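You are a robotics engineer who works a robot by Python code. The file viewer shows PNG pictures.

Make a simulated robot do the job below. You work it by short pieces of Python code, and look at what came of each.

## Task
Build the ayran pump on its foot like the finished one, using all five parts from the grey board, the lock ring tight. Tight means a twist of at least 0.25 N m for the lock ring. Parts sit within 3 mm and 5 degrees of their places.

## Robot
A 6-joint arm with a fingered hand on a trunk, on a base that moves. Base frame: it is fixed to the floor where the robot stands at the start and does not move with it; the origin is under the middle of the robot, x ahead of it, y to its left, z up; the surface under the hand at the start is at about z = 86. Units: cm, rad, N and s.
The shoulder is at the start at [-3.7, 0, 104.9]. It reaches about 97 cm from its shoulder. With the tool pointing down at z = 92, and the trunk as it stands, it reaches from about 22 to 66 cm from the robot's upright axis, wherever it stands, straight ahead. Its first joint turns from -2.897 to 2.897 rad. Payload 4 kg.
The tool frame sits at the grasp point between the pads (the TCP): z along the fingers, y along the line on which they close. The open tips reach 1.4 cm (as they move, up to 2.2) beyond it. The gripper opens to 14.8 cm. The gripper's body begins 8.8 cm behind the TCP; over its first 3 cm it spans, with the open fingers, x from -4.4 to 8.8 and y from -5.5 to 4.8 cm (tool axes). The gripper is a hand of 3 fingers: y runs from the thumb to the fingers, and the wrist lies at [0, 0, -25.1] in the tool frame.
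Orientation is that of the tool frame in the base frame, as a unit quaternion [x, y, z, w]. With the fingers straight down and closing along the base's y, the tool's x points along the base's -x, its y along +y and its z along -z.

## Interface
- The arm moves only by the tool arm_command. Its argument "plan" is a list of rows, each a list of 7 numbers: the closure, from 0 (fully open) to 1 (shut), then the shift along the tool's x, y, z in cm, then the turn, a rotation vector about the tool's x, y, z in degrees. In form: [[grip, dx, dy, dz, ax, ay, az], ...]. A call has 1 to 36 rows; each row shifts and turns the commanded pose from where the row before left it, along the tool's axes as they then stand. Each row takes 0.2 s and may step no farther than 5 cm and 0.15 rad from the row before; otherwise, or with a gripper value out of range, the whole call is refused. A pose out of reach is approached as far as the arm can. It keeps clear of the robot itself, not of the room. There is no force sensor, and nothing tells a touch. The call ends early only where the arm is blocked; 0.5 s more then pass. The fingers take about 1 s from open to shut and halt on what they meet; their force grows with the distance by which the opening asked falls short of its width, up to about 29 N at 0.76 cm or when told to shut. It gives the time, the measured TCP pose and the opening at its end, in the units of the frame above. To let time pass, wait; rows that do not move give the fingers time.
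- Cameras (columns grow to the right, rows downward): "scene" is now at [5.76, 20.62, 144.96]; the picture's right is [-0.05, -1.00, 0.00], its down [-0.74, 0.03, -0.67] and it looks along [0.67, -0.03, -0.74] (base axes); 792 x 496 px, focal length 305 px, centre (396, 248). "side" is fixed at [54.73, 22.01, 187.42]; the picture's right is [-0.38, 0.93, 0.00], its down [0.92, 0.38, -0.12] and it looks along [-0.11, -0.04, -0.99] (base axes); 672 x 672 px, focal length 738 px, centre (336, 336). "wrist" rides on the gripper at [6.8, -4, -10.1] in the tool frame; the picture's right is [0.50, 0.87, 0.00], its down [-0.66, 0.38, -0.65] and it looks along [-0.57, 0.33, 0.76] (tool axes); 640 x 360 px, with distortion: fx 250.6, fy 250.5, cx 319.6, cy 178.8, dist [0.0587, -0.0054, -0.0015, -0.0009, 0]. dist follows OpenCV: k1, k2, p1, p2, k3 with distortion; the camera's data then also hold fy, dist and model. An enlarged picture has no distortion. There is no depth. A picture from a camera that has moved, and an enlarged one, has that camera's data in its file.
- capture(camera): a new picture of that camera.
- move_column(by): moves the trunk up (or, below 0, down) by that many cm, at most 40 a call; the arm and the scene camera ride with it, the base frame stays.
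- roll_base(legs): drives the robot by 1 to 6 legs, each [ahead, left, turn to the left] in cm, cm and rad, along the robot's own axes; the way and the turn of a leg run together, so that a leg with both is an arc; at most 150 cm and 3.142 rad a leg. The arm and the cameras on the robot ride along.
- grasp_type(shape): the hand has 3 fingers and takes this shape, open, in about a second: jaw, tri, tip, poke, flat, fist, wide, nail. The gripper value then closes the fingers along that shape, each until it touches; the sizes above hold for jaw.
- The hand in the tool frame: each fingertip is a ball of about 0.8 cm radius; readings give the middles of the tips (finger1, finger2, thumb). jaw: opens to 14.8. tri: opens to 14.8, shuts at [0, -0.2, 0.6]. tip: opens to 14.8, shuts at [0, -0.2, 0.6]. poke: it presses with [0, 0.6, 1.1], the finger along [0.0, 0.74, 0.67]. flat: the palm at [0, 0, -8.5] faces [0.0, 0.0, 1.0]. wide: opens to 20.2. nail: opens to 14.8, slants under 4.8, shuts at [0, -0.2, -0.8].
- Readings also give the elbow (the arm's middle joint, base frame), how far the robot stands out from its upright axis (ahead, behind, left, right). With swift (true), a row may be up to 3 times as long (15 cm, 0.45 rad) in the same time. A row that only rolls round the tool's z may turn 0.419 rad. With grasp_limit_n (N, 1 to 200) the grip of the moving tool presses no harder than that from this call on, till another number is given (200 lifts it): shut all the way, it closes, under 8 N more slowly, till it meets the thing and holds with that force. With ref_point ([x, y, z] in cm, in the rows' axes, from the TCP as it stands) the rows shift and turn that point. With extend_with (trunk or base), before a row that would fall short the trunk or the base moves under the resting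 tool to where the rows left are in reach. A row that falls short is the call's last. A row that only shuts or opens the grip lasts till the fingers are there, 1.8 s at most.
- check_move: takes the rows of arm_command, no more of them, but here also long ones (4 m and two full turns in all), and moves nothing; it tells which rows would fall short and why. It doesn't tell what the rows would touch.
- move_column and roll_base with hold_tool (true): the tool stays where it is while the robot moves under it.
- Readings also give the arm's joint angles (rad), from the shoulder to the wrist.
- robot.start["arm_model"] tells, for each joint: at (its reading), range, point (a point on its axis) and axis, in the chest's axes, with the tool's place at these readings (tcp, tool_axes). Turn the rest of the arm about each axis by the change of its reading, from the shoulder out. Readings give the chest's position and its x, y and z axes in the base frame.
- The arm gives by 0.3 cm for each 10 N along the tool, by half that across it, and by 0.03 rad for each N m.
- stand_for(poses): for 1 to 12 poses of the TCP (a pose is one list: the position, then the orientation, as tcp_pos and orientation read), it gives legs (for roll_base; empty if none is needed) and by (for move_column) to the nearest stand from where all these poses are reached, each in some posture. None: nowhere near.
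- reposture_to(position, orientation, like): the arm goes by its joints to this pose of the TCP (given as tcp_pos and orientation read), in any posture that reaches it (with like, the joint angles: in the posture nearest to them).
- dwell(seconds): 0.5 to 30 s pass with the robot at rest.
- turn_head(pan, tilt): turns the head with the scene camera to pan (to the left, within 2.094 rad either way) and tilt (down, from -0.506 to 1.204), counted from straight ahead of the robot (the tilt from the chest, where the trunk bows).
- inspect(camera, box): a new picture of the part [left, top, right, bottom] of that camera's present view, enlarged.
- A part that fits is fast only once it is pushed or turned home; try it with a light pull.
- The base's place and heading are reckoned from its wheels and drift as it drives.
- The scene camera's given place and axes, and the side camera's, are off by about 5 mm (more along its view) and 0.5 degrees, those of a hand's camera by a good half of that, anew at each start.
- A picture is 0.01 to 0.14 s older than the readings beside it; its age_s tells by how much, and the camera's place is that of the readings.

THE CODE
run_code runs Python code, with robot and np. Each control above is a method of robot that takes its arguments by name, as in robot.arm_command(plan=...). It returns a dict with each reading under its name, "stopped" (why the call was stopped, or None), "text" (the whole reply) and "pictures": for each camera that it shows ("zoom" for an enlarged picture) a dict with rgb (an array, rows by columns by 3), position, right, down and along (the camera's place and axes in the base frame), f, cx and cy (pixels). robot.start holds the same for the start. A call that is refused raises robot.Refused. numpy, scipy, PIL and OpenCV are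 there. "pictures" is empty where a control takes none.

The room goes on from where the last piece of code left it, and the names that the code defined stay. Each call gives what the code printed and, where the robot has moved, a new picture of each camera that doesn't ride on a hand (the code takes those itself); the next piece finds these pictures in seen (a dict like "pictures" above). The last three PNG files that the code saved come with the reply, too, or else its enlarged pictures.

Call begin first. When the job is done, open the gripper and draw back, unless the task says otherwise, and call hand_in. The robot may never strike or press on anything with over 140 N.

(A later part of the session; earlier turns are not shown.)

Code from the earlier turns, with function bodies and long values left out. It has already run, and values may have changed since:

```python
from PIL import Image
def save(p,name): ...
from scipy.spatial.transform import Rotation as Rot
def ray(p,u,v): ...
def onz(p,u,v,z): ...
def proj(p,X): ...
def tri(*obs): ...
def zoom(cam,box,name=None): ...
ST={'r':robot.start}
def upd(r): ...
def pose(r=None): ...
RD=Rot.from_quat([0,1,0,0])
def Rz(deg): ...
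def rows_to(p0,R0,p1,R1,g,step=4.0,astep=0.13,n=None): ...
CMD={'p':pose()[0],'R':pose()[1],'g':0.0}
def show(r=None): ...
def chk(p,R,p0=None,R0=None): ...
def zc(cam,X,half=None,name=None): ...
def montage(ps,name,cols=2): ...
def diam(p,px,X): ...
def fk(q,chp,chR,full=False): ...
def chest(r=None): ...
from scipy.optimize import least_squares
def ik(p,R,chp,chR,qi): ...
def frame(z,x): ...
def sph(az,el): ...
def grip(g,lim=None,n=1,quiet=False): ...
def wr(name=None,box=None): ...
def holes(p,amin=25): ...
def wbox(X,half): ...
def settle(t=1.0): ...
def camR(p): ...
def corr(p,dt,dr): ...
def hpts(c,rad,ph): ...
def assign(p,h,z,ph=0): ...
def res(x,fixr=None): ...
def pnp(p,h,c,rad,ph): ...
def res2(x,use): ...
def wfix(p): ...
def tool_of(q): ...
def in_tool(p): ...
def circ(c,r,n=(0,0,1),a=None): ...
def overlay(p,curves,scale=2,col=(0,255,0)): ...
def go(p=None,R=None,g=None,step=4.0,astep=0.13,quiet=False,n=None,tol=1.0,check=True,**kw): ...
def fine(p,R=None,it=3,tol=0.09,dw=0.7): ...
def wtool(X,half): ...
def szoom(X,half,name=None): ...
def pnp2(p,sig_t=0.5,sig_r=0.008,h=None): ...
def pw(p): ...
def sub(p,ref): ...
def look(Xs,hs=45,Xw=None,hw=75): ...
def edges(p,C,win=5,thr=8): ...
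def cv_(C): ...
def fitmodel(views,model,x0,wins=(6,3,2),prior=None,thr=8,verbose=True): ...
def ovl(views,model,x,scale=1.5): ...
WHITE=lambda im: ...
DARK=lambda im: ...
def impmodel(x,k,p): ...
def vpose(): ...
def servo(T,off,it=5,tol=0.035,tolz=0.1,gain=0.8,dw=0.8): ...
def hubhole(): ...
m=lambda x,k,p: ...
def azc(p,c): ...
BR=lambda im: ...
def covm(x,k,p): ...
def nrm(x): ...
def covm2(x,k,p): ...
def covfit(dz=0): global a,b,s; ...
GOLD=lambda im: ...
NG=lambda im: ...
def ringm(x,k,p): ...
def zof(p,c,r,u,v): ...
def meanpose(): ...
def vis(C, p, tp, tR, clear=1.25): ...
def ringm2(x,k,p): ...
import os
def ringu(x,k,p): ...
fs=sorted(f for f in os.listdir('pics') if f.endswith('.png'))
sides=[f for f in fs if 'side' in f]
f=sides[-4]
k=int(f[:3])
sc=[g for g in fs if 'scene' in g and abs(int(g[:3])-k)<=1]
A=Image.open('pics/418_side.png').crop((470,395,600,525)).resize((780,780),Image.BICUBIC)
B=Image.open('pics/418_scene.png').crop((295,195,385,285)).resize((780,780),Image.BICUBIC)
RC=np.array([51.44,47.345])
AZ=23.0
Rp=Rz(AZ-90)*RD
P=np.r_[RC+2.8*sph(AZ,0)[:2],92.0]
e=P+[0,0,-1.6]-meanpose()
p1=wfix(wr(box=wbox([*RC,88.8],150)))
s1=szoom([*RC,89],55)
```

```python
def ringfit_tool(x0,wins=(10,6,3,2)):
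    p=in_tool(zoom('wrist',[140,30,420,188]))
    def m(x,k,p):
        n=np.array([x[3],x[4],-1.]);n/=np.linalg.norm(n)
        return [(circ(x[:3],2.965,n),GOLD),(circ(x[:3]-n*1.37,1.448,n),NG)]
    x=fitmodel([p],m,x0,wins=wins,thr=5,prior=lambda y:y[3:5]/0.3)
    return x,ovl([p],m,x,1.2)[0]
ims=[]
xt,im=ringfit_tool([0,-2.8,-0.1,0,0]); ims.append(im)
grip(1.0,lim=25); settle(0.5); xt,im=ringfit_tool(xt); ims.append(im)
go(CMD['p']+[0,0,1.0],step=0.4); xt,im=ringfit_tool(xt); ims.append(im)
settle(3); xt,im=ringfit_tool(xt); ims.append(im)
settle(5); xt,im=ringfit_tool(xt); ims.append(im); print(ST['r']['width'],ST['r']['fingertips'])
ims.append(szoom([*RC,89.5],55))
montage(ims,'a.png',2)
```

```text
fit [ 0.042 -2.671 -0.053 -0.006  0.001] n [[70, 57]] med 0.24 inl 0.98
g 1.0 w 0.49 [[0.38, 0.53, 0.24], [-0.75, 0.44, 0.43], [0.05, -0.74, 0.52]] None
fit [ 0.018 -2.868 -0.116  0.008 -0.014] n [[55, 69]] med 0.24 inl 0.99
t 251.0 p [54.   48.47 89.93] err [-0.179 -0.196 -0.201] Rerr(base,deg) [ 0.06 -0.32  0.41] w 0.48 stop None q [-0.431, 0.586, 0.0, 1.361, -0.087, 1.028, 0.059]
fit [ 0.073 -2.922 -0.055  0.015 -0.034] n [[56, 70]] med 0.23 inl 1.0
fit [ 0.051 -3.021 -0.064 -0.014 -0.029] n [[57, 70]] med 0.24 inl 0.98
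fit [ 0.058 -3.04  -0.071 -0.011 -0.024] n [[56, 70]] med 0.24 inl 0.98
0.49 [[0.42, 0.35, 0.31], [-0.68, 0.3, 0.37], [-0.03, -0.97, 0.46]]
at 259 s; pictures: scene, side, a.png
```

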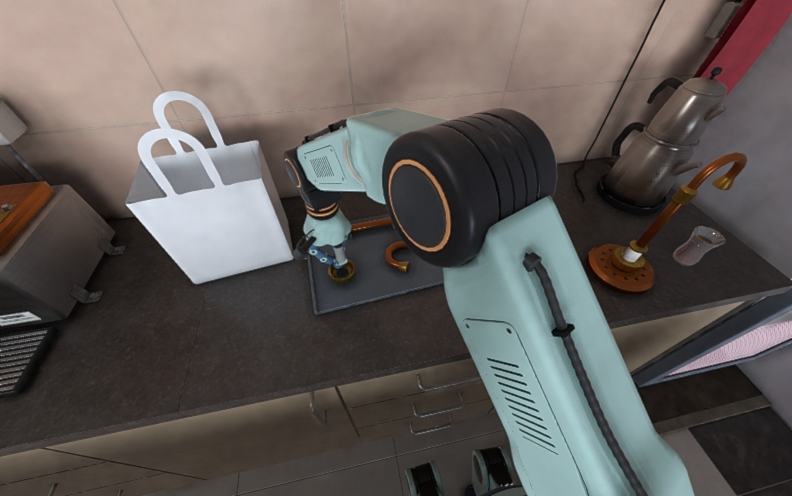

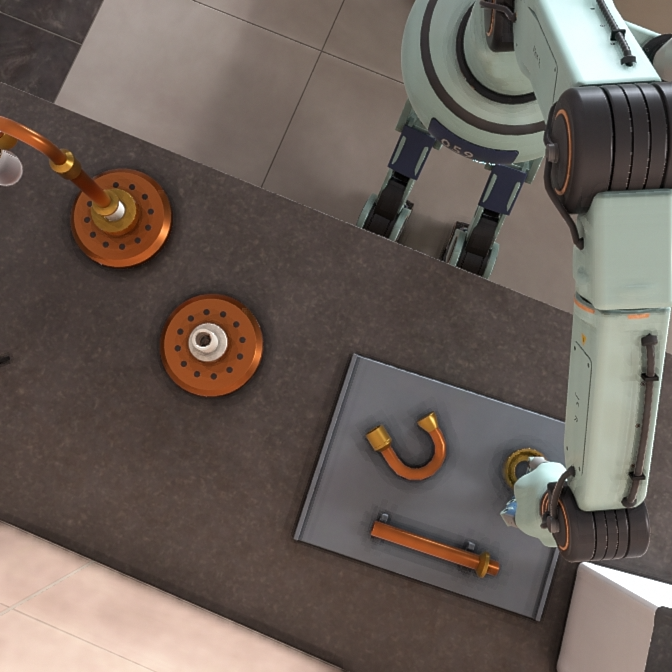

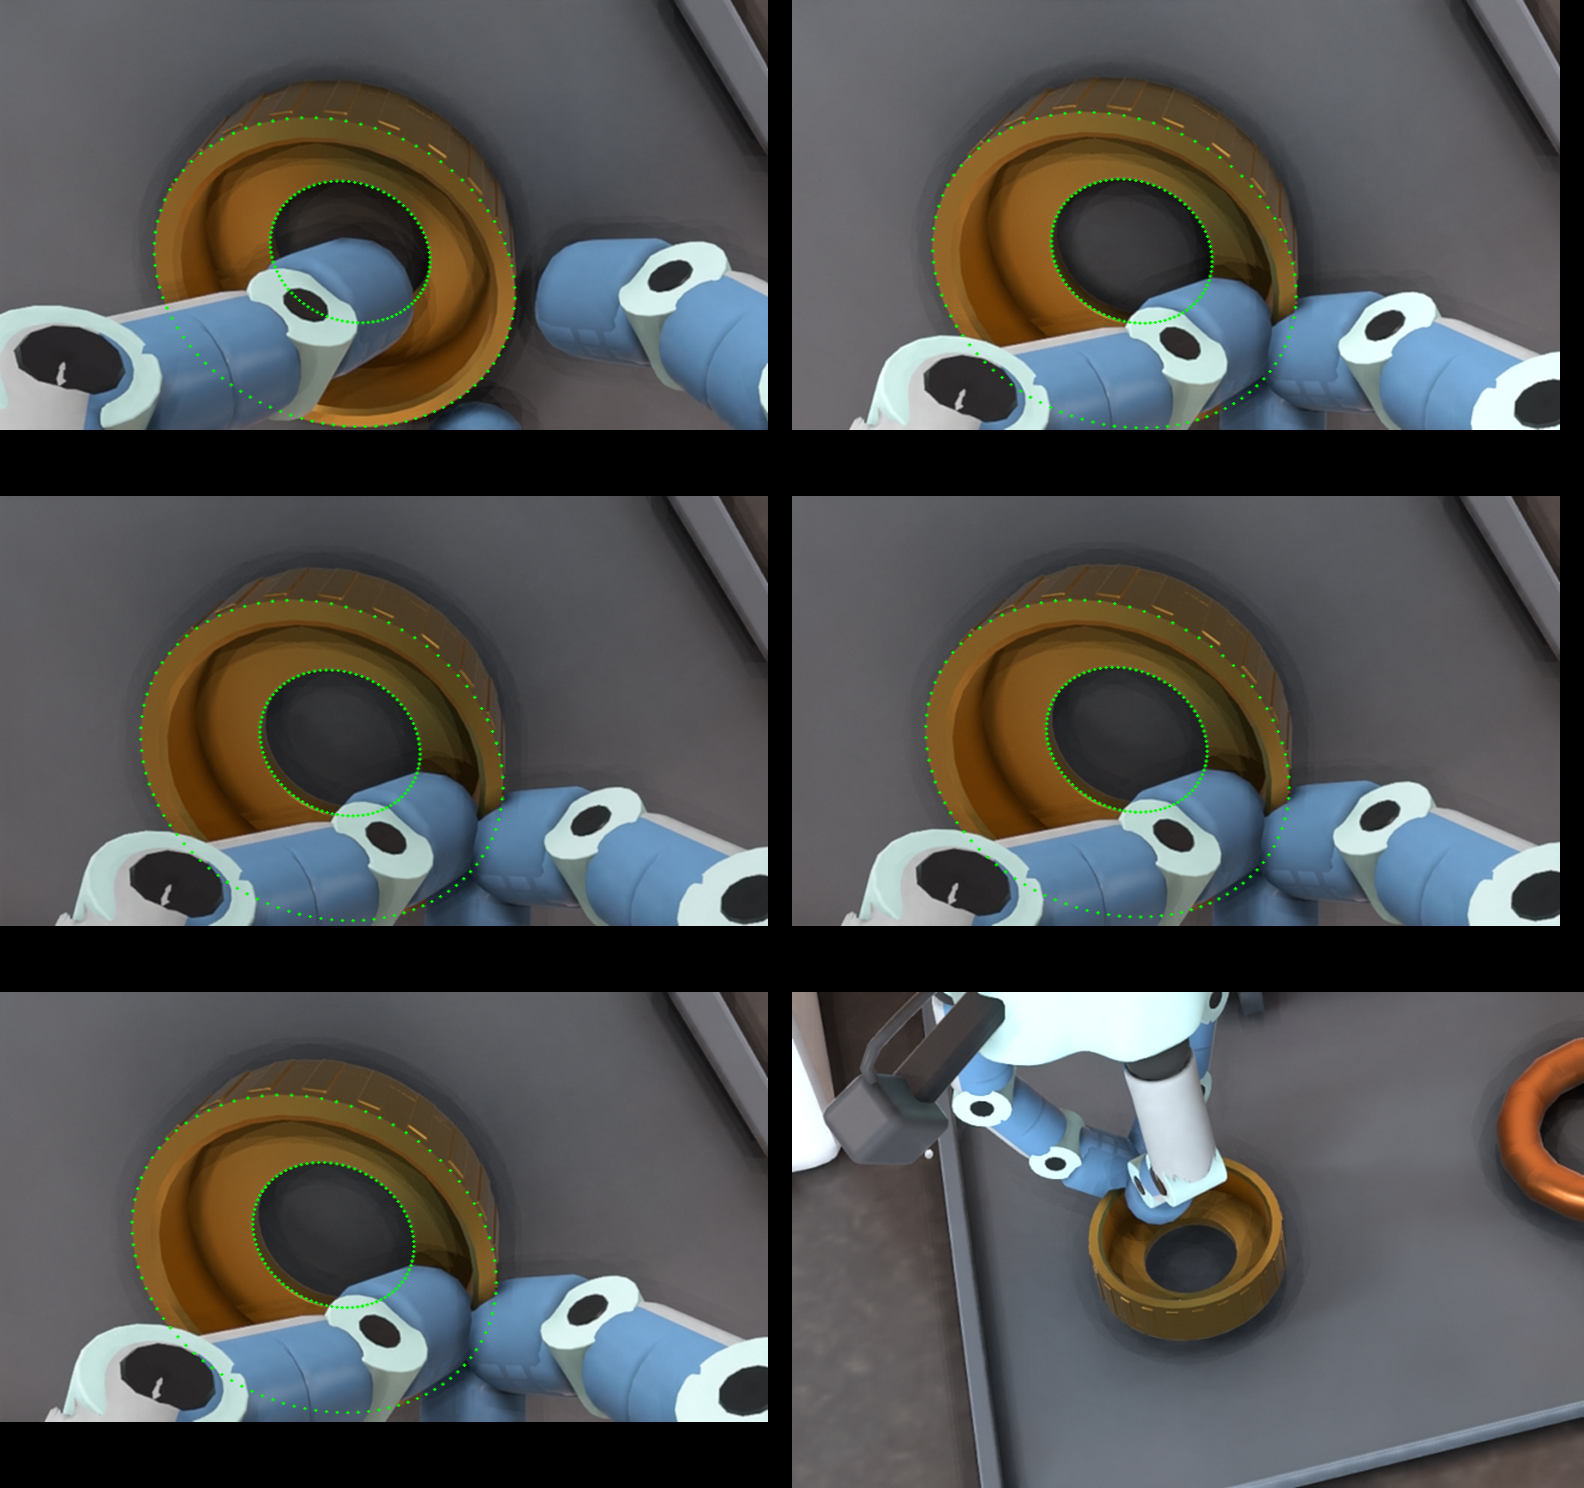

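```python
BZ=87.42
def ring_pose_for(t,clear,cxy=RC,xt_=None):
    xt_=xt if xt_ is None else xt_
    R=Rot.from_rotvec(-np.radians(t)*sph(AZ+90,0))*Rp
    n=np.array([xt_[3],xt_[4],-1.]);n/=np.linalg.norm(n)
    pts=R.apply(np.r_[circ(xt_[:3],2.98,n),circ(xt_[:3]-n*1.75,2.98,n)])
    c=R.apply(xt_[:3]-n*0.87)
    return np.array([cxy[0]-c[0],cxy[1]-c[1],BZ+clear-pts[:,2].min()]),R
qi=ST['r']['joint angles']
for t in [0,15,30,45,60,75,88]:
    p,R=ring_pose_for(t,1.5); q,e=ik(p,R,*chest(),qi); qi=q
    print(t,p,R.apply([0,0,1]),q,round(e,3),fk(q,*chest(),full=True)[2][[3,5]].round(1).tolist())
print(chk(*ring_pose_for(88,0)))
bias=CMD['p']-pose()[0]; print(bias)
```

```text
0 [54.245 48.462 90.677] [ 0.  0. -1.] [-0.431  0.588  0.     1.341 -0.086  1.051  0.061] 0.0 [[25.6, 34.5, 129.6], [54.2, 48.5, 115.7]]
15 [53.96  48.341 92.157] [ 0.238  0.101 -0.966] [-0.434  0.413  0.     1.644 -0.128  0.663  0.102] 0.0 [[21.3, 32.3, 134.2], [48.0, 45.8, 116.4]]
30 [53.505 48.148 93.423] [ 0.46   0.195 -0.866] [-0.435  0.289  0.     1.906 -0.292  0.269  0.263] 0.0 [[18.0, 30.6, 136.9], [42.0, 43.3, 115.1]]
45 [52.912 47.896 94.383] [ 0.651  0.276 -0.707] [-0.433  0.23   0.     2.128  0.381 -0.181 -0.415] 0.0 [[16.3, 29.7, 138.0], [36.6, 41.0, 112.1]]
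60 [52.219 47.602 94.97 ] [ 0.797  0.338 -0.5  ] [-0.426  0.258  0.     2.302  0.081 -0.633 -0.123] 0.0 [[17.1, 30.0, 137.5], [32.2, 39.1, 107.5]]
75 [51.476 47.287 95.144] [ 0.889  0.377 -0.259] [-0.414  0.385  0.     2.404  0.022 -1.123 -0.079] 0.0 [[20.8, 31.6, 134.8], [29.2, 37.8, 101.6]]
88 [50.829 47.012 94.952] [ 0.92   0.39  -0.035] [-0.401  0.562  0.     2.417 -0.009 -1.538 -0.07 ] 0.0 [[25.3, 33.6, 130.3], [27.8, 37.2, 95.8]]
would fall short: row 2, 3, 4 (row 2: the arm can't take that pose from this posture; short by 0.5 cm and 0.157 rad; another posture of the arm reaches the last pose; with extend_with the robot looks for a place from which the rows are in reach)
fingertips at the last pose, as now bent (base frame): [[50.8, 47.4, 93.8], [51.3, 46.3, 93.7], [51.1, 46.9, 92.5]]
[0.189 0.206 0.211]
at 259 s; pictures: scene, side
```

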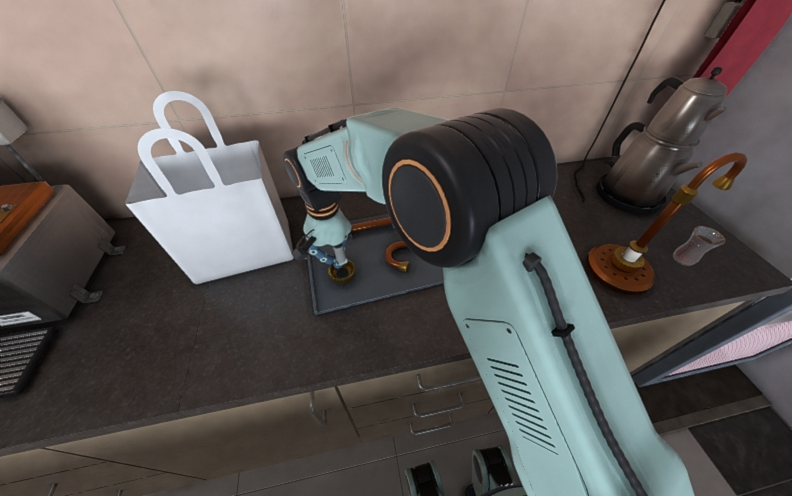

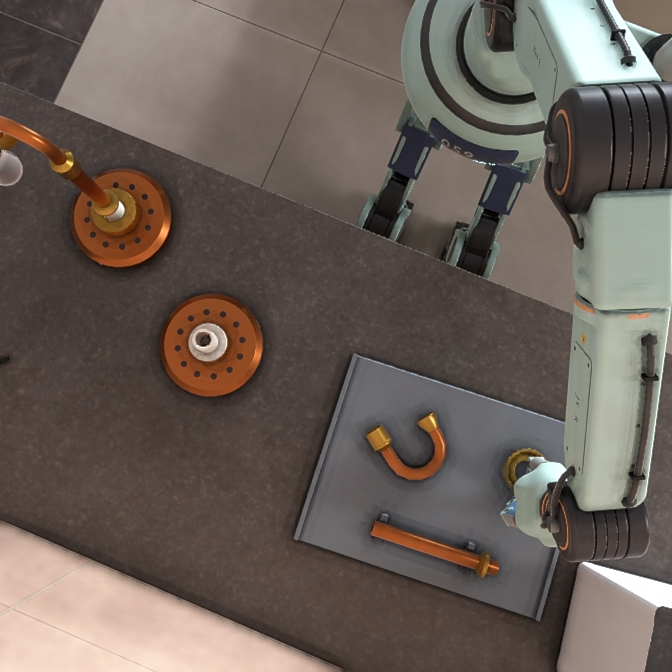

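```python
def ik_fix5(p,R,qi,j5):
    def f(x):
        q=np.zeros(7);q[[0,1,3,5,6]]=x;q[4]=j5
        pp,RR=fk(q,*chest())
        return np.r_[(pp-p)*3,(RR*R.inv()).as_rotvec()]
    s=least_squares(f,np.array(qi)[[0,1,3,5,6]]); q=np.zeros(7);q[[0,1,3,5,6]]=s.x;q[4]=j5
    return q,fk(q,*chest())[1]
def path_rows(poses,g=None):
    g=CMD['g'] if g is None else g
    rows=[];p0,R0=CMD['p'],CMD['R']
    for p,R in poses:
        rows+=rows_to(p0,R0,p,R,g); p0,R0=np.array(p),R
    return rows
def run_path(poses,g=None,tol=1.0,dry=False,**kw):
    rows=path_rows(poses,g); assert len(rows)<=36,len(rows)
    t=robot.check_move(plan=rows)['text']
    if dry or not t.startswith('every row is in reach'):
        print(len(rows),t)
        if dry: return
        raise RuntimeError('check')
    r=upd(robot.arm_command(plan=rows,**kw))
    if g is not None: CMD['g']=g
    p,R=poses[-1]; CMD.update(p=np.array(p),R=R); pp,RR=pose(r); show(r)
    if r['stopped'] or np.linalg.norm(pp-p)>tol or (RR*R.inv()).magnitude()>0.06:
        CMD['p'],CMD['R']=pp,RR; raise RuntimeError('far off '+r['text'])
qi=ST['r']['joint angles']; PATH=[]
for t in np.r_[np.arange(4,89,4)]:
    p,R=ring_pose_for(t,1.7); j5=np.interp(t,[0,30,50,88],[-0.087,-0.04,-0.04,-0.01])
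    qi,R2=ik_fix5(p,R,qi,j5); PATH.append((p,R2)); print(t,qi,np.degrees((R2*R.inv()).as_rotvec()))
run_path(PATH,dry=True)
```

```text
4 [-0.428  0.534  0.     1.424 -0.081  0.952  0.057] [0.482 0.251 0.038]
8 [-0.425  0.486  0.     1.505 -0.074  0.849  0.051] [0.953 0.486 0.15 ]
12 [-0.421  0.441  0.     1.584 -0.068  0.745  0.043] [1.361 0.68  0.323]
16 [-0.418  0.4    0.     1.659 -0.062  0.641  0.034] [1.696 0.826 0.54 ]
20 [-0.415  0.362  0.     1.732 -0.056  0.536  0.025] [1.952 0.924 0.785]
24 [-0.412  0.328  0.     1.802 -0.049  0.429  0.015] [2.123 0.974 1.04 ]
28 [-0.409  0.298  0.     1.87  -0.043  0.321  0.004] [2.211 0.979 1.285]
32 [-0.408  0.273  0.     1.935 -0.04   0.211 -0.003] [2.191 0.945 1.491]
36 [-0.406  0.252  0.     1.998 -0.04   0.1   -0.007] [2.106 0.893 1.662]
40 [-0.404  0.236  0.     2.057 -0.04  -0.014 -0.012] [1.996 0.831 1.814]
44 [-0.403  0.227  0.     2.113 -0.04  -0.131 -0.016] [1.863 0.759 1.942]
48 [-0.401  0.223  0.     2.166 -0.04  -0.25  -0.021] [1.71  0.678 2.042]
52 [-0.399  0.225  0.     2.215 -0.038 -0.372 -0.027] [1.53  0.583 2.094]
56 [-0.398  0.235  0.     2.261 -0.035 -0.497 -0.035] [1.321 0.476 2.078]
60 [-0.398  0.252  0.     2.301 -0.032 -0.624 -0.042] [1.099 0.369 2.002]
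64 [-0.397  0.276  0.     2.337 -0.029 -0.754 -0.048] [0.875 0.267 1.866]
68 [-0.397  0.307  0.     2.367 -0.026 -0.885 -0.054] [0.659 0.177 1.672]
72 [-0.397  0.346  0.     2.391 -0.023 -1.017 -0.059] [0.46  0.101 1.424]
76 [-0.398  0.391  0.     2.408 -0.019 -1.15  -0.063] [0.287 0.043 1.128]
80 [-0.399  0.442  0.     2.419 -0.016 -1.281 -0.066] [0.149 0.005 0.793]
84 [-0.4    0.497  0.     2.422 -0.013 -1.409 -0.069] [ 0.053 -0.01   0.427]
88 [-0.401  0.555  0.     2.418 -0.01  -1.533 -0.07 ] [ 0.003 -0.002  0.043]
22 every row is in reach
fingertips at the last pose, as now bent (base frame): [[50.8, 47.4, 95.5], [51.3, 46.3, 95.4], [51.1, 46.9, 94.2]]
at 259 s; pictures: scene, side
```

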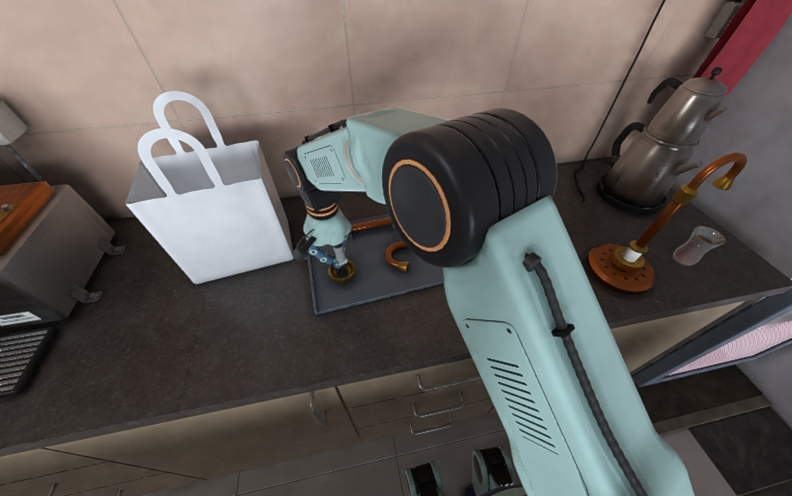

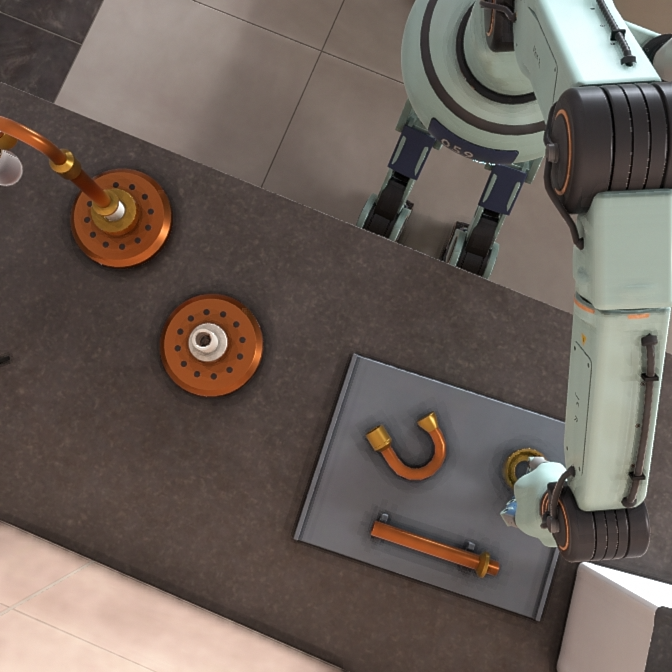

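```python
run_path(PATH[:15]); settle(0.6); xt2,im1=ringfit_tool(xt)
assert ST['r']['width']>0.25 and np.linalg.norm(xt2[:3]-xt[:3])<0.5
run_path(PATH[15:]); settle(0.8); show(); xt2,im2=ringfit_tool(xt2)
s1=szoom([48,46,92],110); sd=zoom('side',[420,330,620,530])
montage([im1,im2,s1,sd],'a.png',2)
```

```text
t 262.5 p [52.06 47.34 95.14] err [-0.159 -0.262 -0.03 ] Rerr(base,deg) [-0.34 -0.04  0.37] w 0.49 stop None q [-0.387, 0.244, 0.0, 2.309, -0.056, -0.623, -0.033]
fit [-0.014 -3.083 -0.084 -0.104 -0.051] n [[18, 59]] med 0.29 inl 0.95
t 265.1 p [50.6  46.77 95.13] err [-0.229 -0.242 -0.022] Rerr(base,deg) [ 0.11 -0.22  0.39] w 0.46 stop None q [-0.391, 0.555, 0.0, 2.424, -0.026, -1.541, -0.07]
t 265.9 p [50.61 46.79 95.1 ] err [-0.219 -0.222 -0.052] Rerr(base,deg) [-0.12 -0.27  0.39] w 0.46 stop None q [-0.391, 0.557, 0.0, 2.424, -0.026, -1.543, -0.072]
fit [-0.093 -3.148 -0.02  -0.102 -0.06 ] n [[27, 40]] med 0.41 inl 0.87
at 266 s; pictures: scene, side, a.png
```

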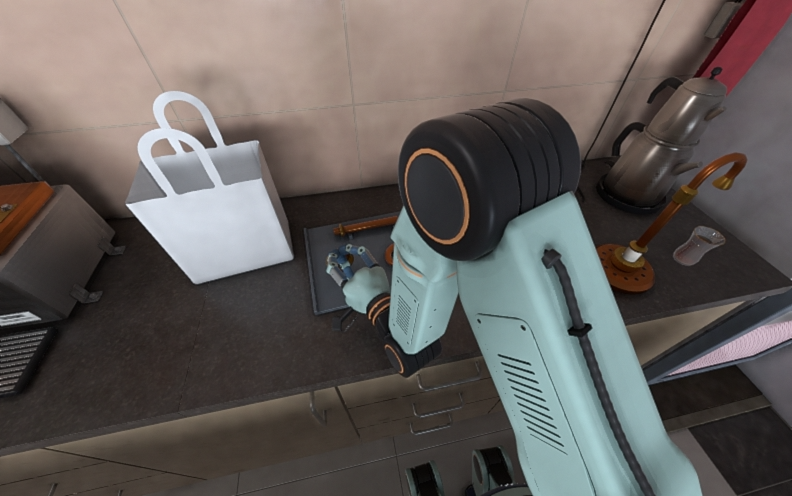

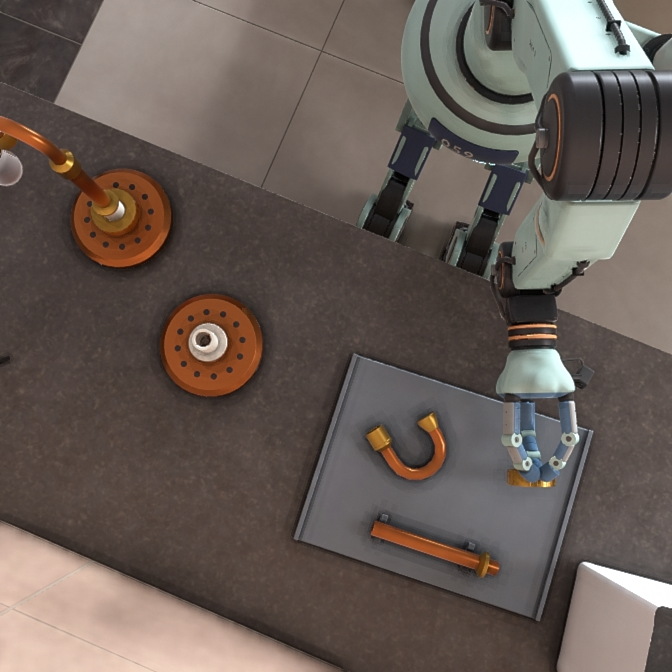

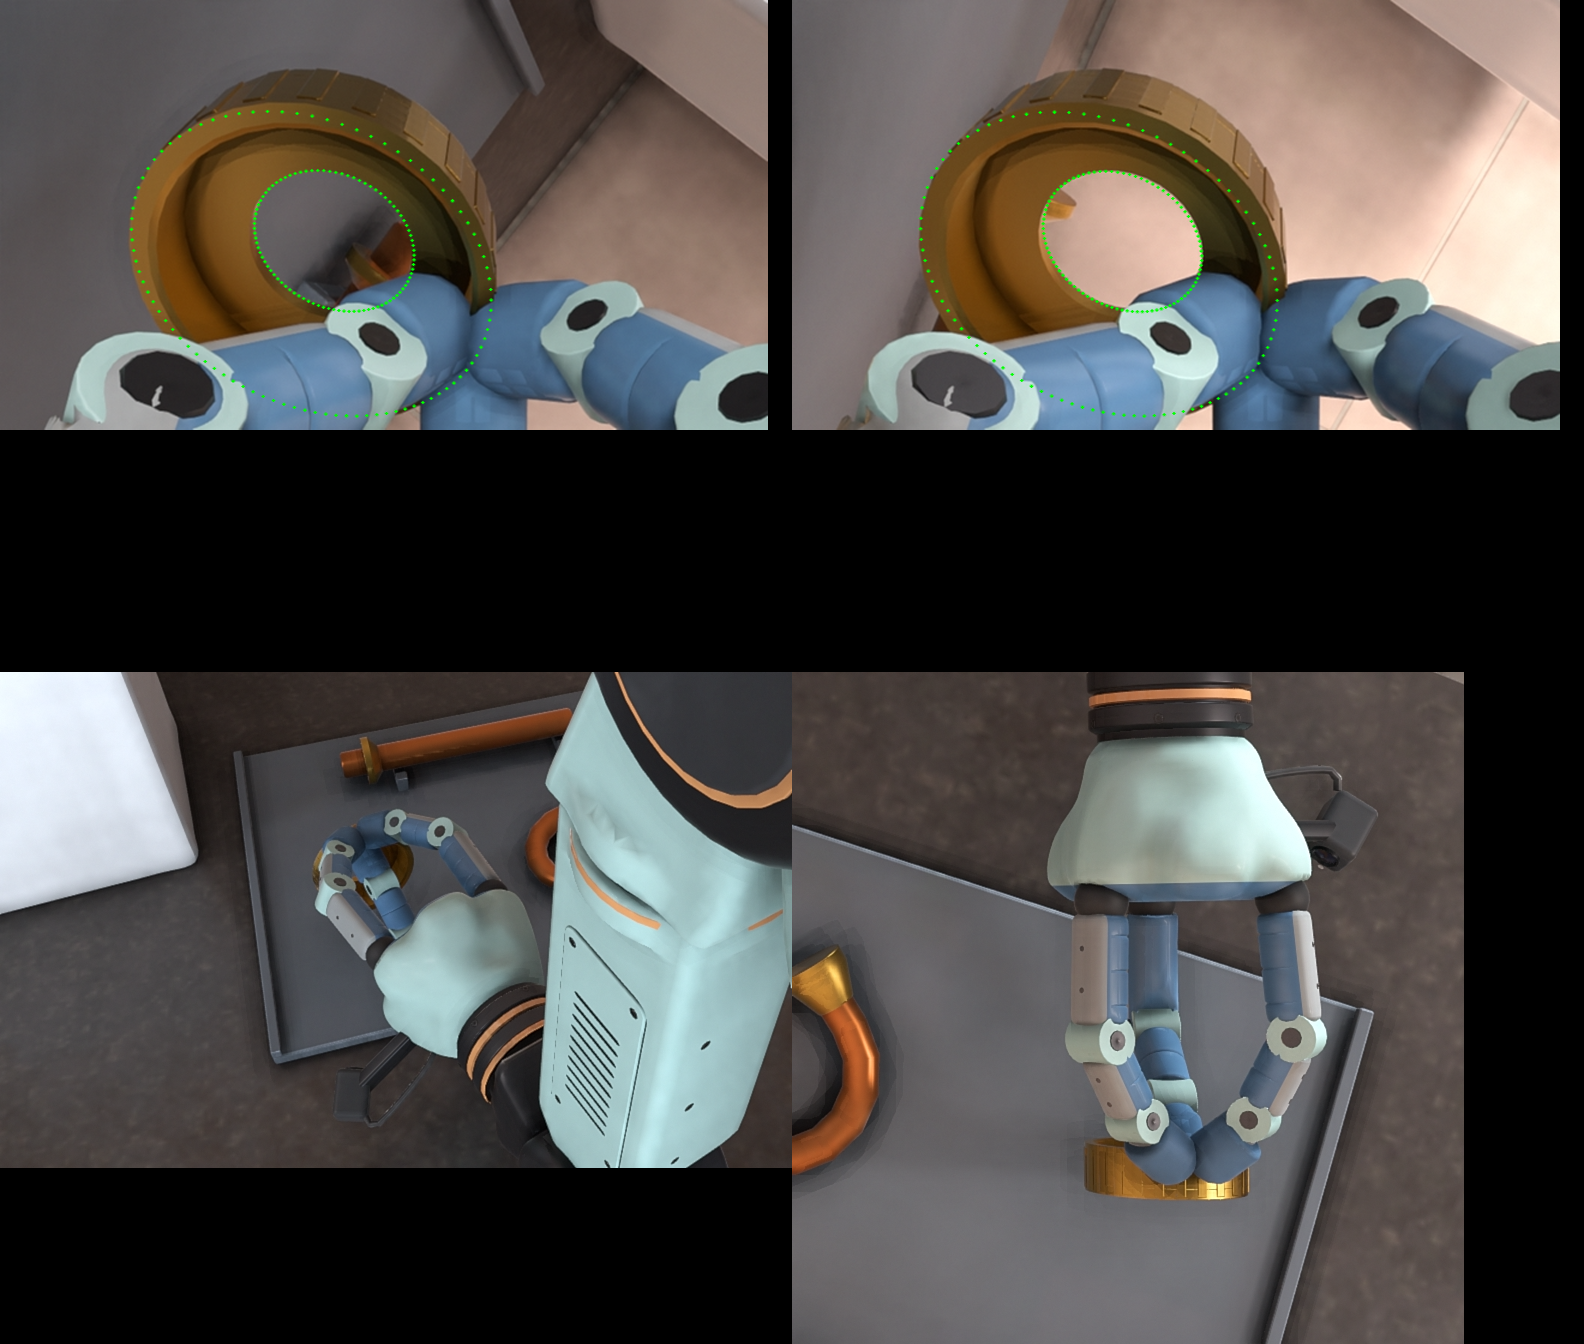

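```python
def ringfit_tool2(x0,wins=(6,3,2)):
    p=in_tool(zoom('wrist',[140,30,420,188]))
    def m(x,k,p):
        n=np.array([x[3],x[4],-1.]);n/=np.linalg.norm(n)
        return [circ(x[:3],2.965,n,a=np.arange(-20,150,3)),circ(x[:3]-n*1.37,1.448,n,a=np.arange(-60,60,3)),circ(x[:3]-n*1.75,1.448,n,a=np.arange(130,200,3)),circ(x[:3]-n*1.75,2.97,n,a=np.arange(-20,70,3))]
    x=fitmodel([p],m,x0,wins=wins,thr=4,prior=lambda y:y[3:5]/0.3)
    return x,ovl([p],m,x,1.4)[0]
xt2,im=ringfit_tool2(xt)
tp,tR=pose(); n=np.array([xt2[3],xt2[4],-1.]); print('open-side normal',tR.apply(n),'lowest',(tp+tR.apply(np.r_[circ(xt2[:3],2.98,n),circ(xt2[:3]-n*1.75,2.98,n)]))[:,2].min())
montage([im],'a.png',1)
```

```text
fit [ 0.034 -3.075 -0.09   0.027 -0.003] n [[56, 40, 24, 30]] med 0.46 inl 0.9
open-side normal [-0.928 -0.373  0.028] lowest 89.0023114238759
at 266 s; pictures: a.png
```

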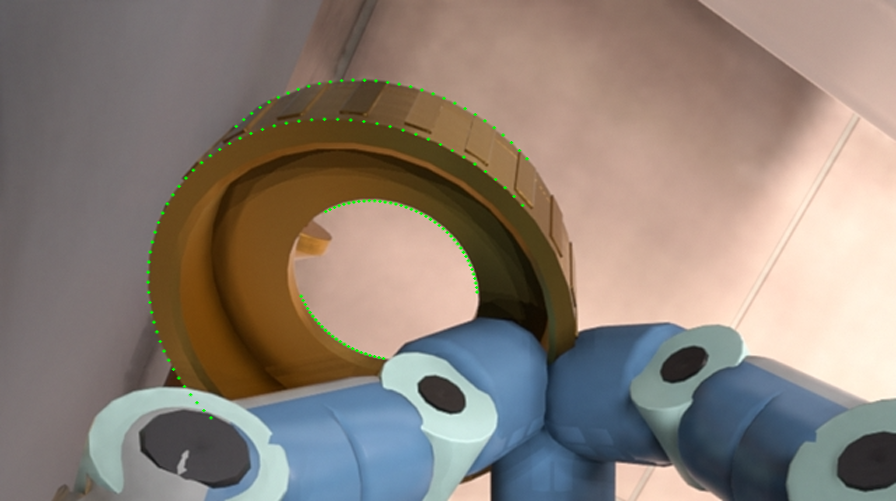

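```python
R90=Rot.from_rotvec(-np.radians(1.5)*sph(AZ+90,0))*CMD['R']
go(CMD['p']+[0,0,-1.1],R90,step=0.4); settle(0.7); show(); print(meanpose())
go(CMD['p']+[0,0,-0.5],step=0.2); settle(0.7); show(); print(meanpose())
xt2,im=ringfit_tool2(xt2)
w=wr()
montage([im,w],'a.png',1)
```

```text
t 267.0 p [50.73 46.92 93.94] err [-0.099 -0.092 -0.112] Rerr(base,deg) [0.04 0.04 0.43] w 0.46 stop None q [-0.387, 0.611, 0.0, 2.409, -0.03, -1.604, -0.068]
t 267.7 p [50.73 46.93 93.93] err [-0.099 -0.082 -0.122] Rerr(base,deg) [-0.03  0.08  0.39] w 0.46 stop None q [-0.387, 0.611, 0.0, 2.409, -0.03, -1.604, -0.068]
[50.604 46.928 93.906]
t 268.8 p [50.57 46.73 93.44] err [-0.259 -0.282 -0.112] Rerr(base,deg) [-0.03  0.08  0.39] w 0.46 stop None q [-0.386, 0.627, 0.0, 2.405, -0.033, -1.614, -0.068]
t 269.5 p [50.57 46.75 93.44] err [-0.259 -0.262 -0.112] Rerr(base,deg) [-0.03  0.08  0.39] w 0.46 stop None q [-0.386, 0.627, 0.0, 2.403, -0.033, -1.614, -0.068]
[50.605 46.852 93.429]
fit [ 0.039 -3.074 -0.105  0.025 -0.008] n [[56, 40, 24, 30]] med 0.45 inl 0.86
at 270 s; pictures: scene, side, a.png
```

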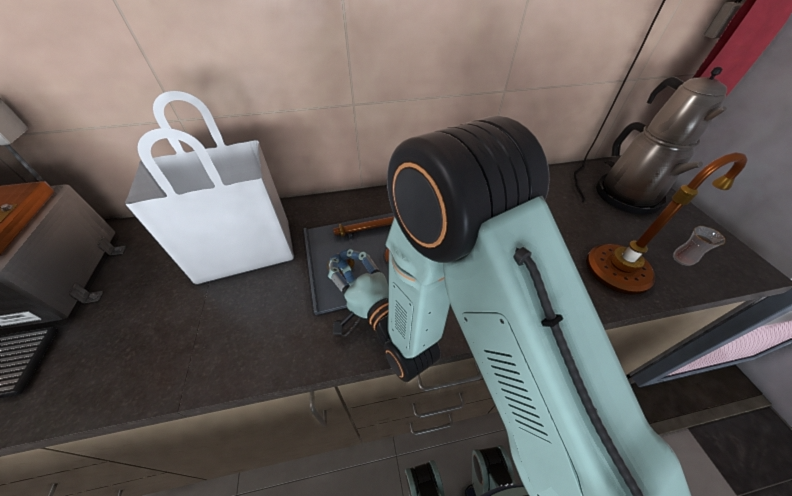

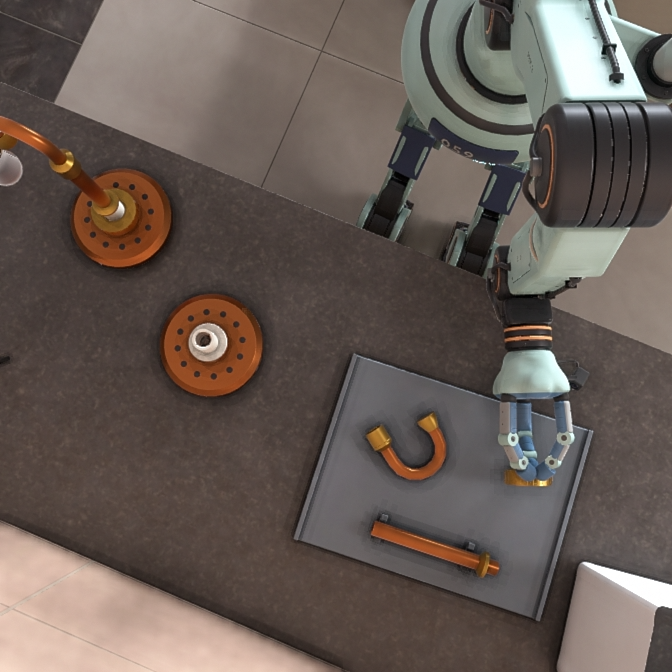

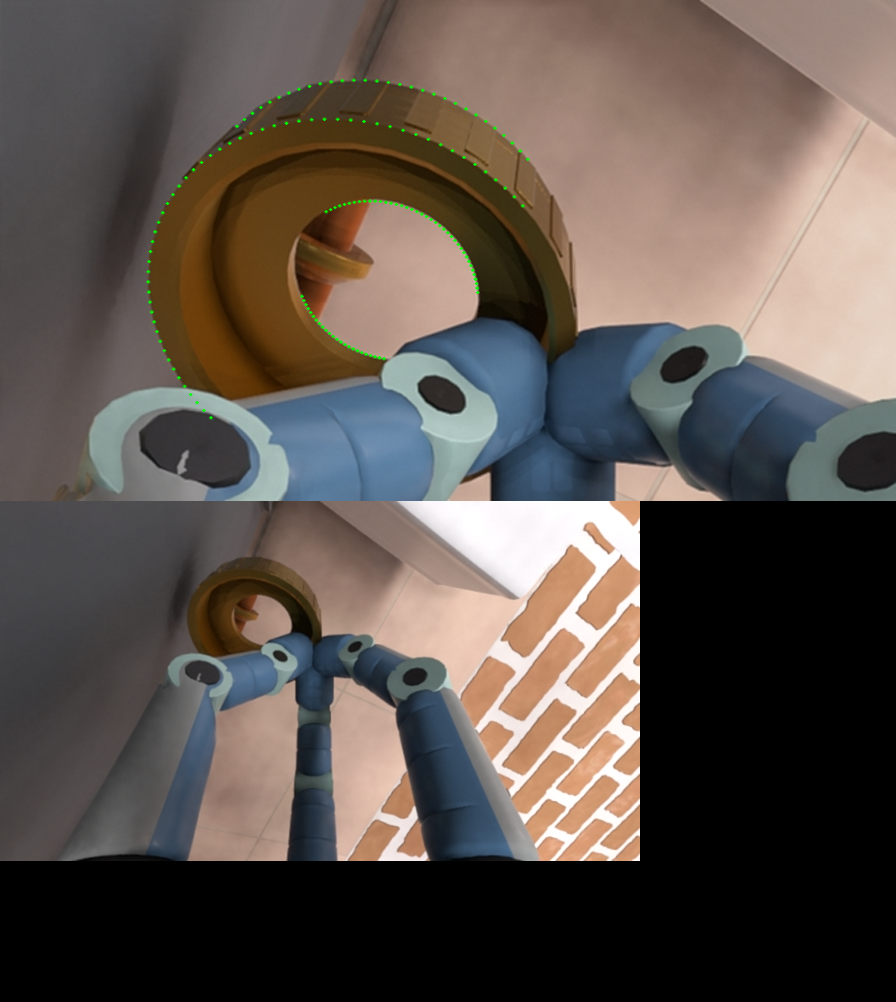

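```python
ims=[]
for i in range(4):
    go(CMD['p']+[0,0,-0.2],step=0.2,quiet=True); settle(0.7)
    xn,im=ringfit_tool2(xt2); ims.append(im); print(CMD['p'][2],meanpose(),ST['r']['fingertips'])
    if xn[1]-xt2[1]>0.04: break
montage(ims,'a.png',2)
```

```text
fit [ 0.04  -3.072 -0.118  0.025 -0.007] n [[56, 40, 24, 30]] med 0.46 inl 0.84
93.35236832550912 [50.625 46.727 93.274] [[0.6, 0.31, 0.39], [-0.64, 0.3, 0.34], [0.06, -0.89, 0.5]]
fit [ 0.044 -3.072 -0.126  0.025 -0.008] n [[55, 39, 24, 30]] med 0.42 inl 0.87
93.15236832550912 [50.633 46.802 93.159] [[0.6, 0.31, 0.39], [-0.64, 0.3, 0.34], [0.06, -0.89, 0.5]]
fit [ 0.043 -3.072 -0.123  0.025 -0.008] n [[56, 40, 24, 30]] med 0.48 inl 0.94
92.95236832550911 [50.662 46.747 92.974] [[0.6, 0.31, 0.39], [-0.64, 0.3, 0.34], [0.06, -0.89, 0.5]]
fit [-0.014 -3.039 -0.113  0.025 -0.009] n [[55, 40, 24, 30]] med 0.47 inl 0.94
92.75236832550911 [50.549 46.876 92.885] [[0.6, 0.31, 0.39], [-0.66, 0.43, 0.44], [0.06, -0.89, 0.5]]
at 275 s; pictures: scene, side, a.png
```

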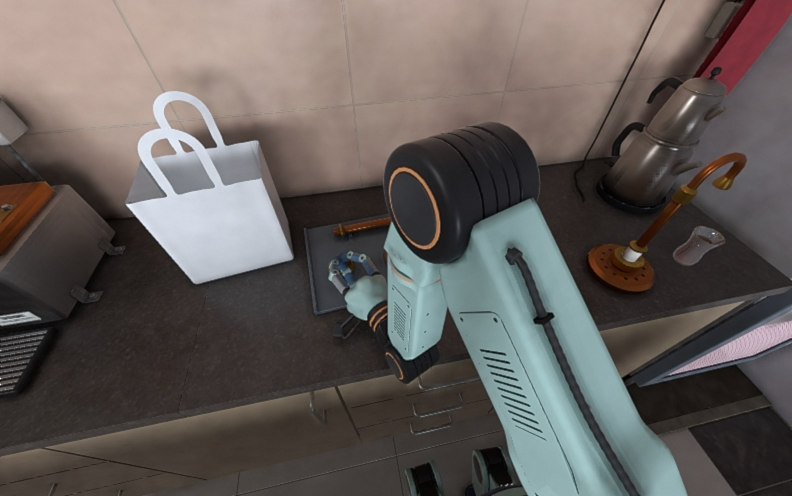

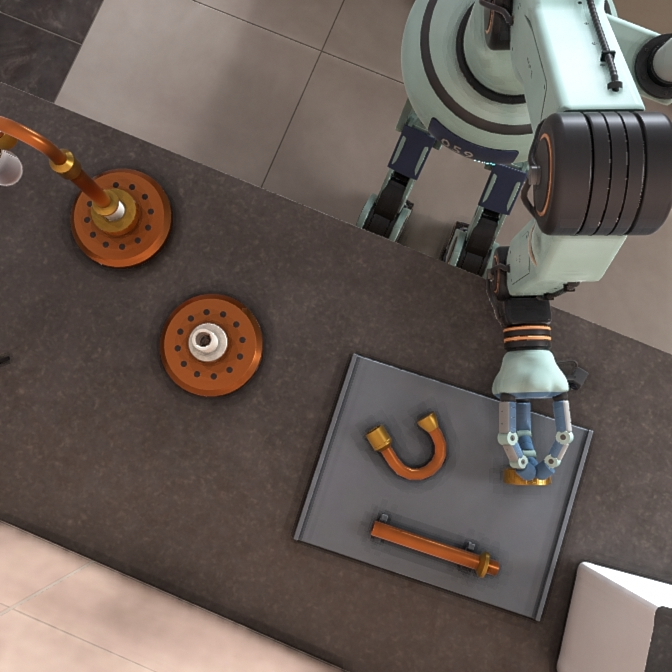

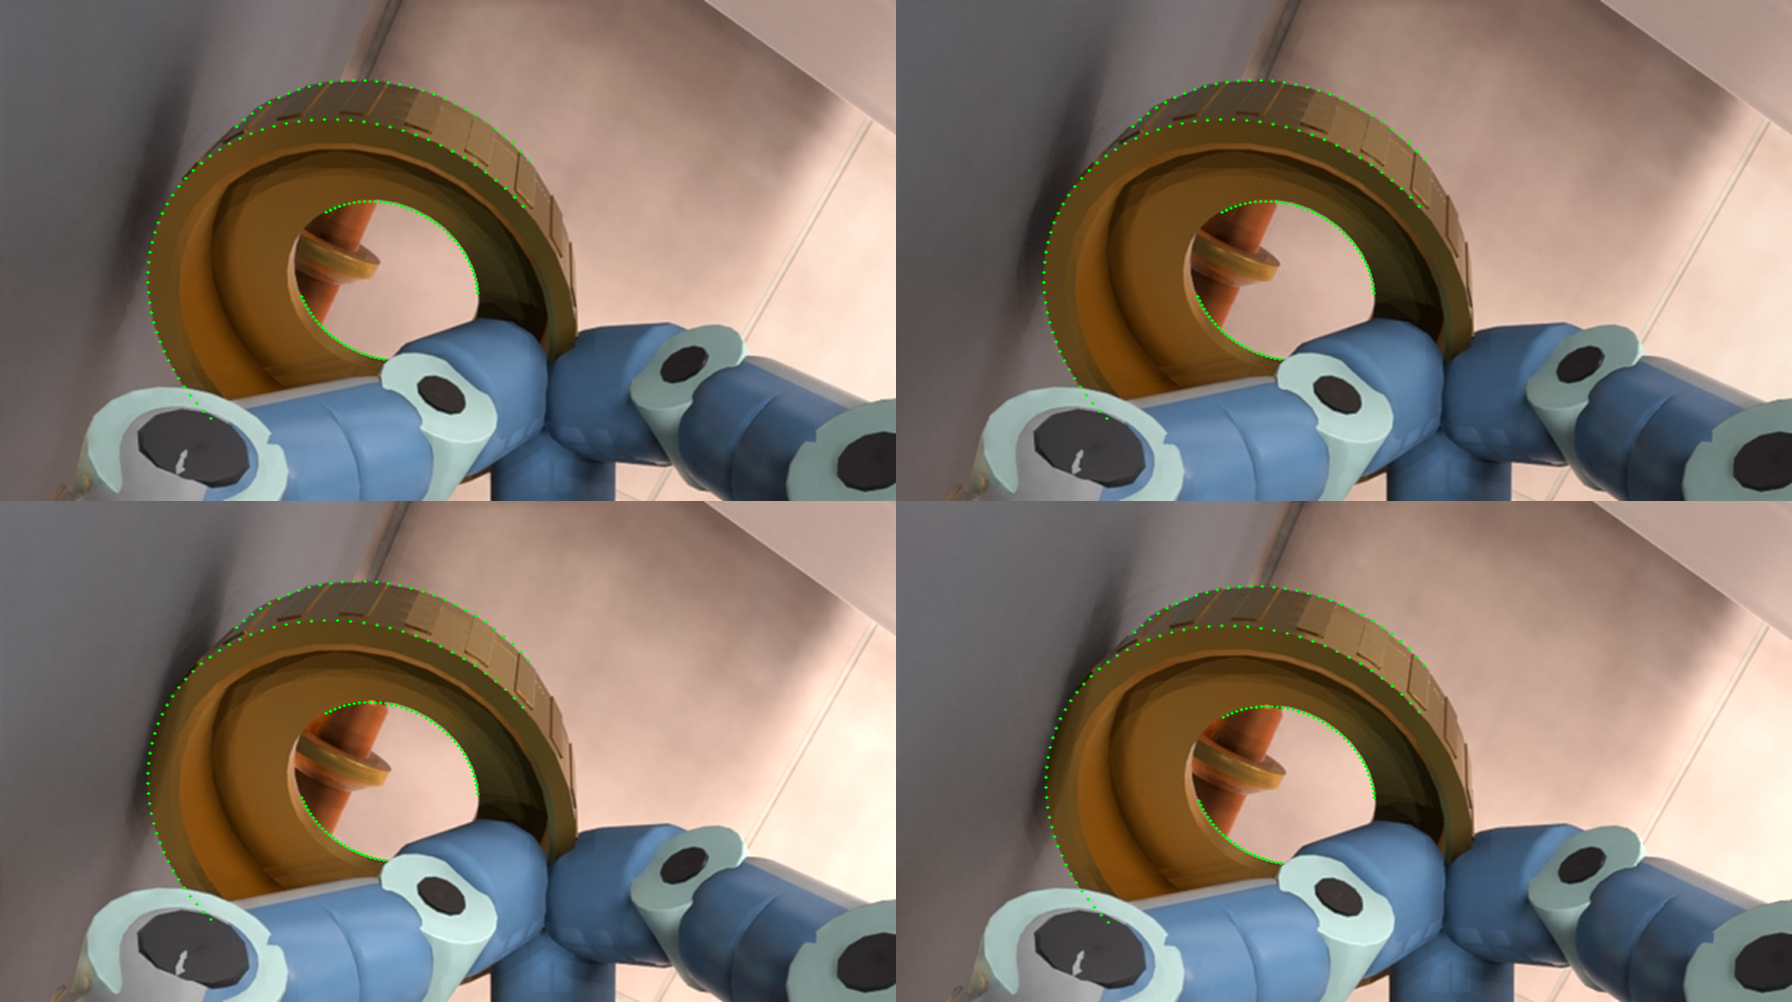

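```python
go(CMD['p']+[0,0,0.1],quiet=True)
grip(1.0,lim=3); settle(0.6)
grip(0.92); grip(0.87); settle(0.8)
xn,im=ringfit_tool2(xt2,wins=(10,6,3,2))
sd=zoom('side',[470,410,590,530])
montage([im,sd],'a.png',1)
```

```text
g 1.0 w 0.43 [[0.65, 0.36, 0.37], [-0.74, 0.46, 0.49], [-0.08, -1.0, 0.64]] None
g 0.92 w 1.2 [[1.06, 0.74, 0.57], [-1.14, 0.79, 0.59], [-0.01, -1.44, 0.54]] None
g 0.87 w 1.86 [[1.47, 0.84, 0.61], [-1.58, 0.91, 0.59], [0.02, -1.65, 0.54]] None
fit [ 0.277 -2.944 -0.175  0.09   0.204] n [[34, 27, 7, 3]] med 0.5 inl 0.74
at 280 s; pictures: scene, side, a.png
```

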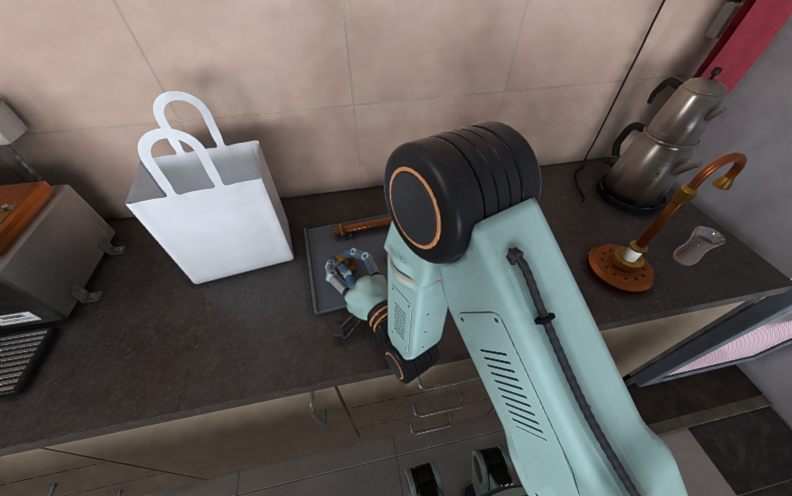

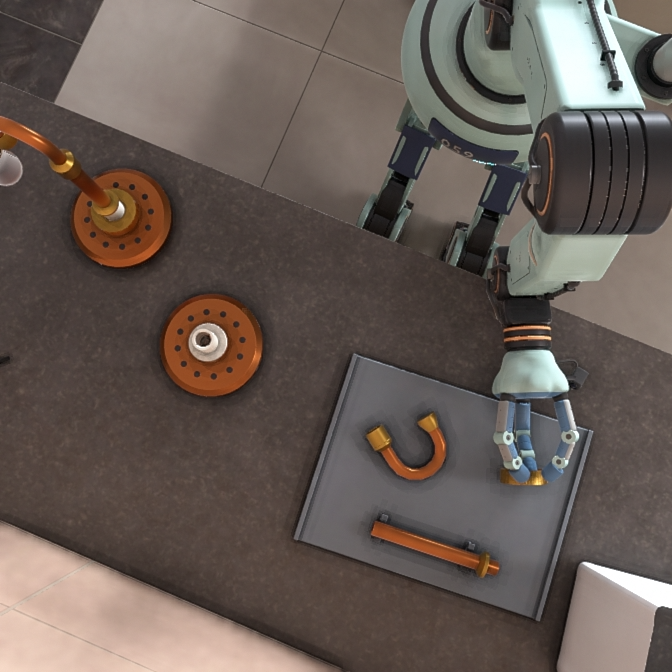

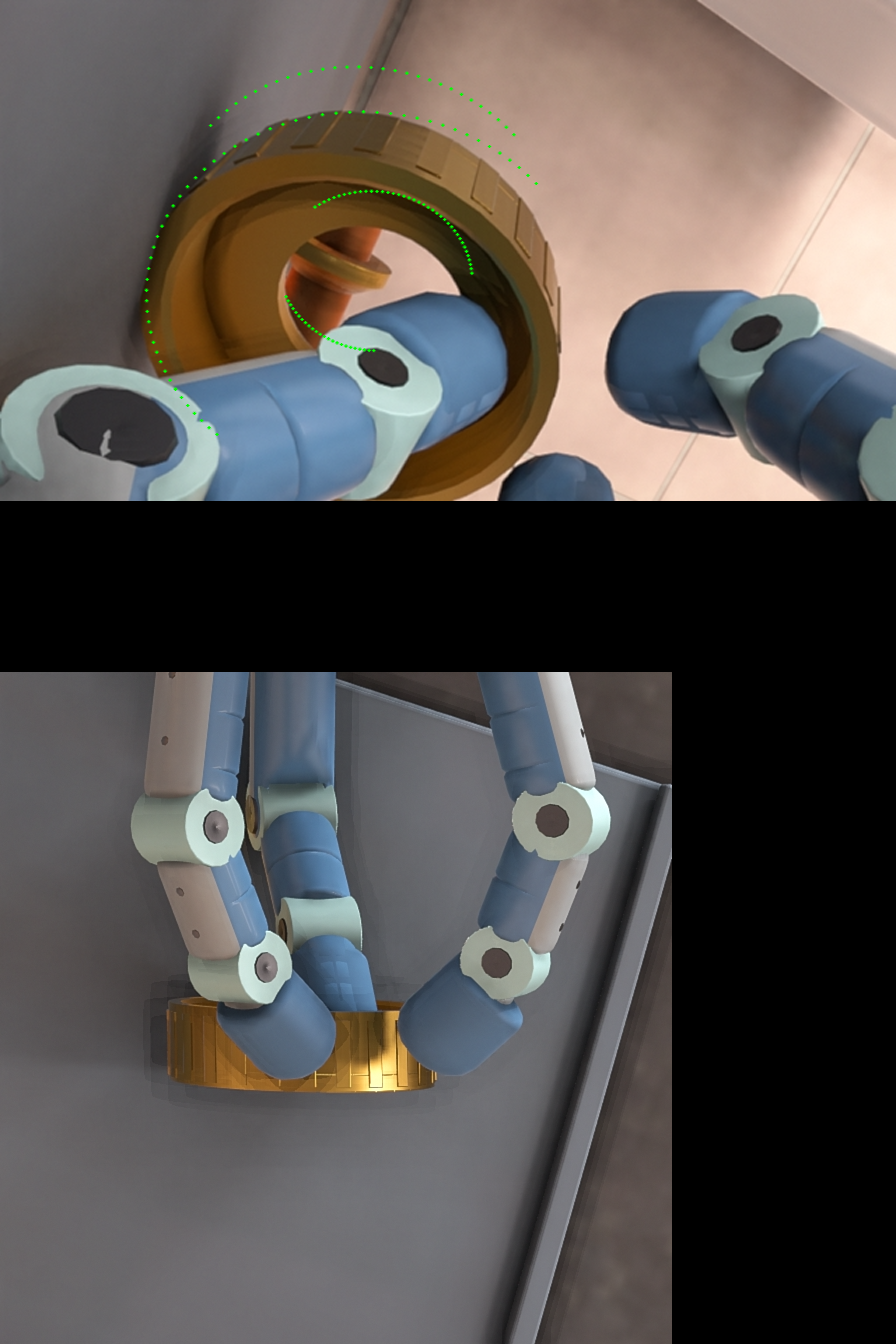

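```python
settle(1.0); sd1=zoom('side',[470,410,590,530])
zt=CMD['R'].apply([0,0,1])
go(CMD['p']-zt*1.0+[0,0,0.1],step=0.4,quiet=True); go(CMD['p']-zt*1.8+[0,0,0.3],step=0.6); settle(0.8)
sd2=zoom('side',[470,410,590,530])
go(CMD['p']-zt*0.5+[0,0,7],step=2)
sd3=zoom('side',[470,410,590,530])
montage([sd1,sd2,sd3],'a.png',3)
```

```text
t 282.9 p [48.03 45.8  93.2 ] err [-0.222 -0.116 -0.077] Rerr(base,deg) [0.08 0.1  0.5 ] w 1.87 stop None q [-0.384, 0.635, 0.0, 2.482, -0.035, -1.702, -0.072]
t 284.9 p [ 47.54  45.33 100.21] err [-0.252 -0.391 -0.071] Rerr(base,deg) [0.06 0.22 0.39] w 1.87 stop None q [-0.396, 0.382, 0.0, 2.555, -0.021, -1.522, -0.066]
at 285 s; pictures: scene, side
```

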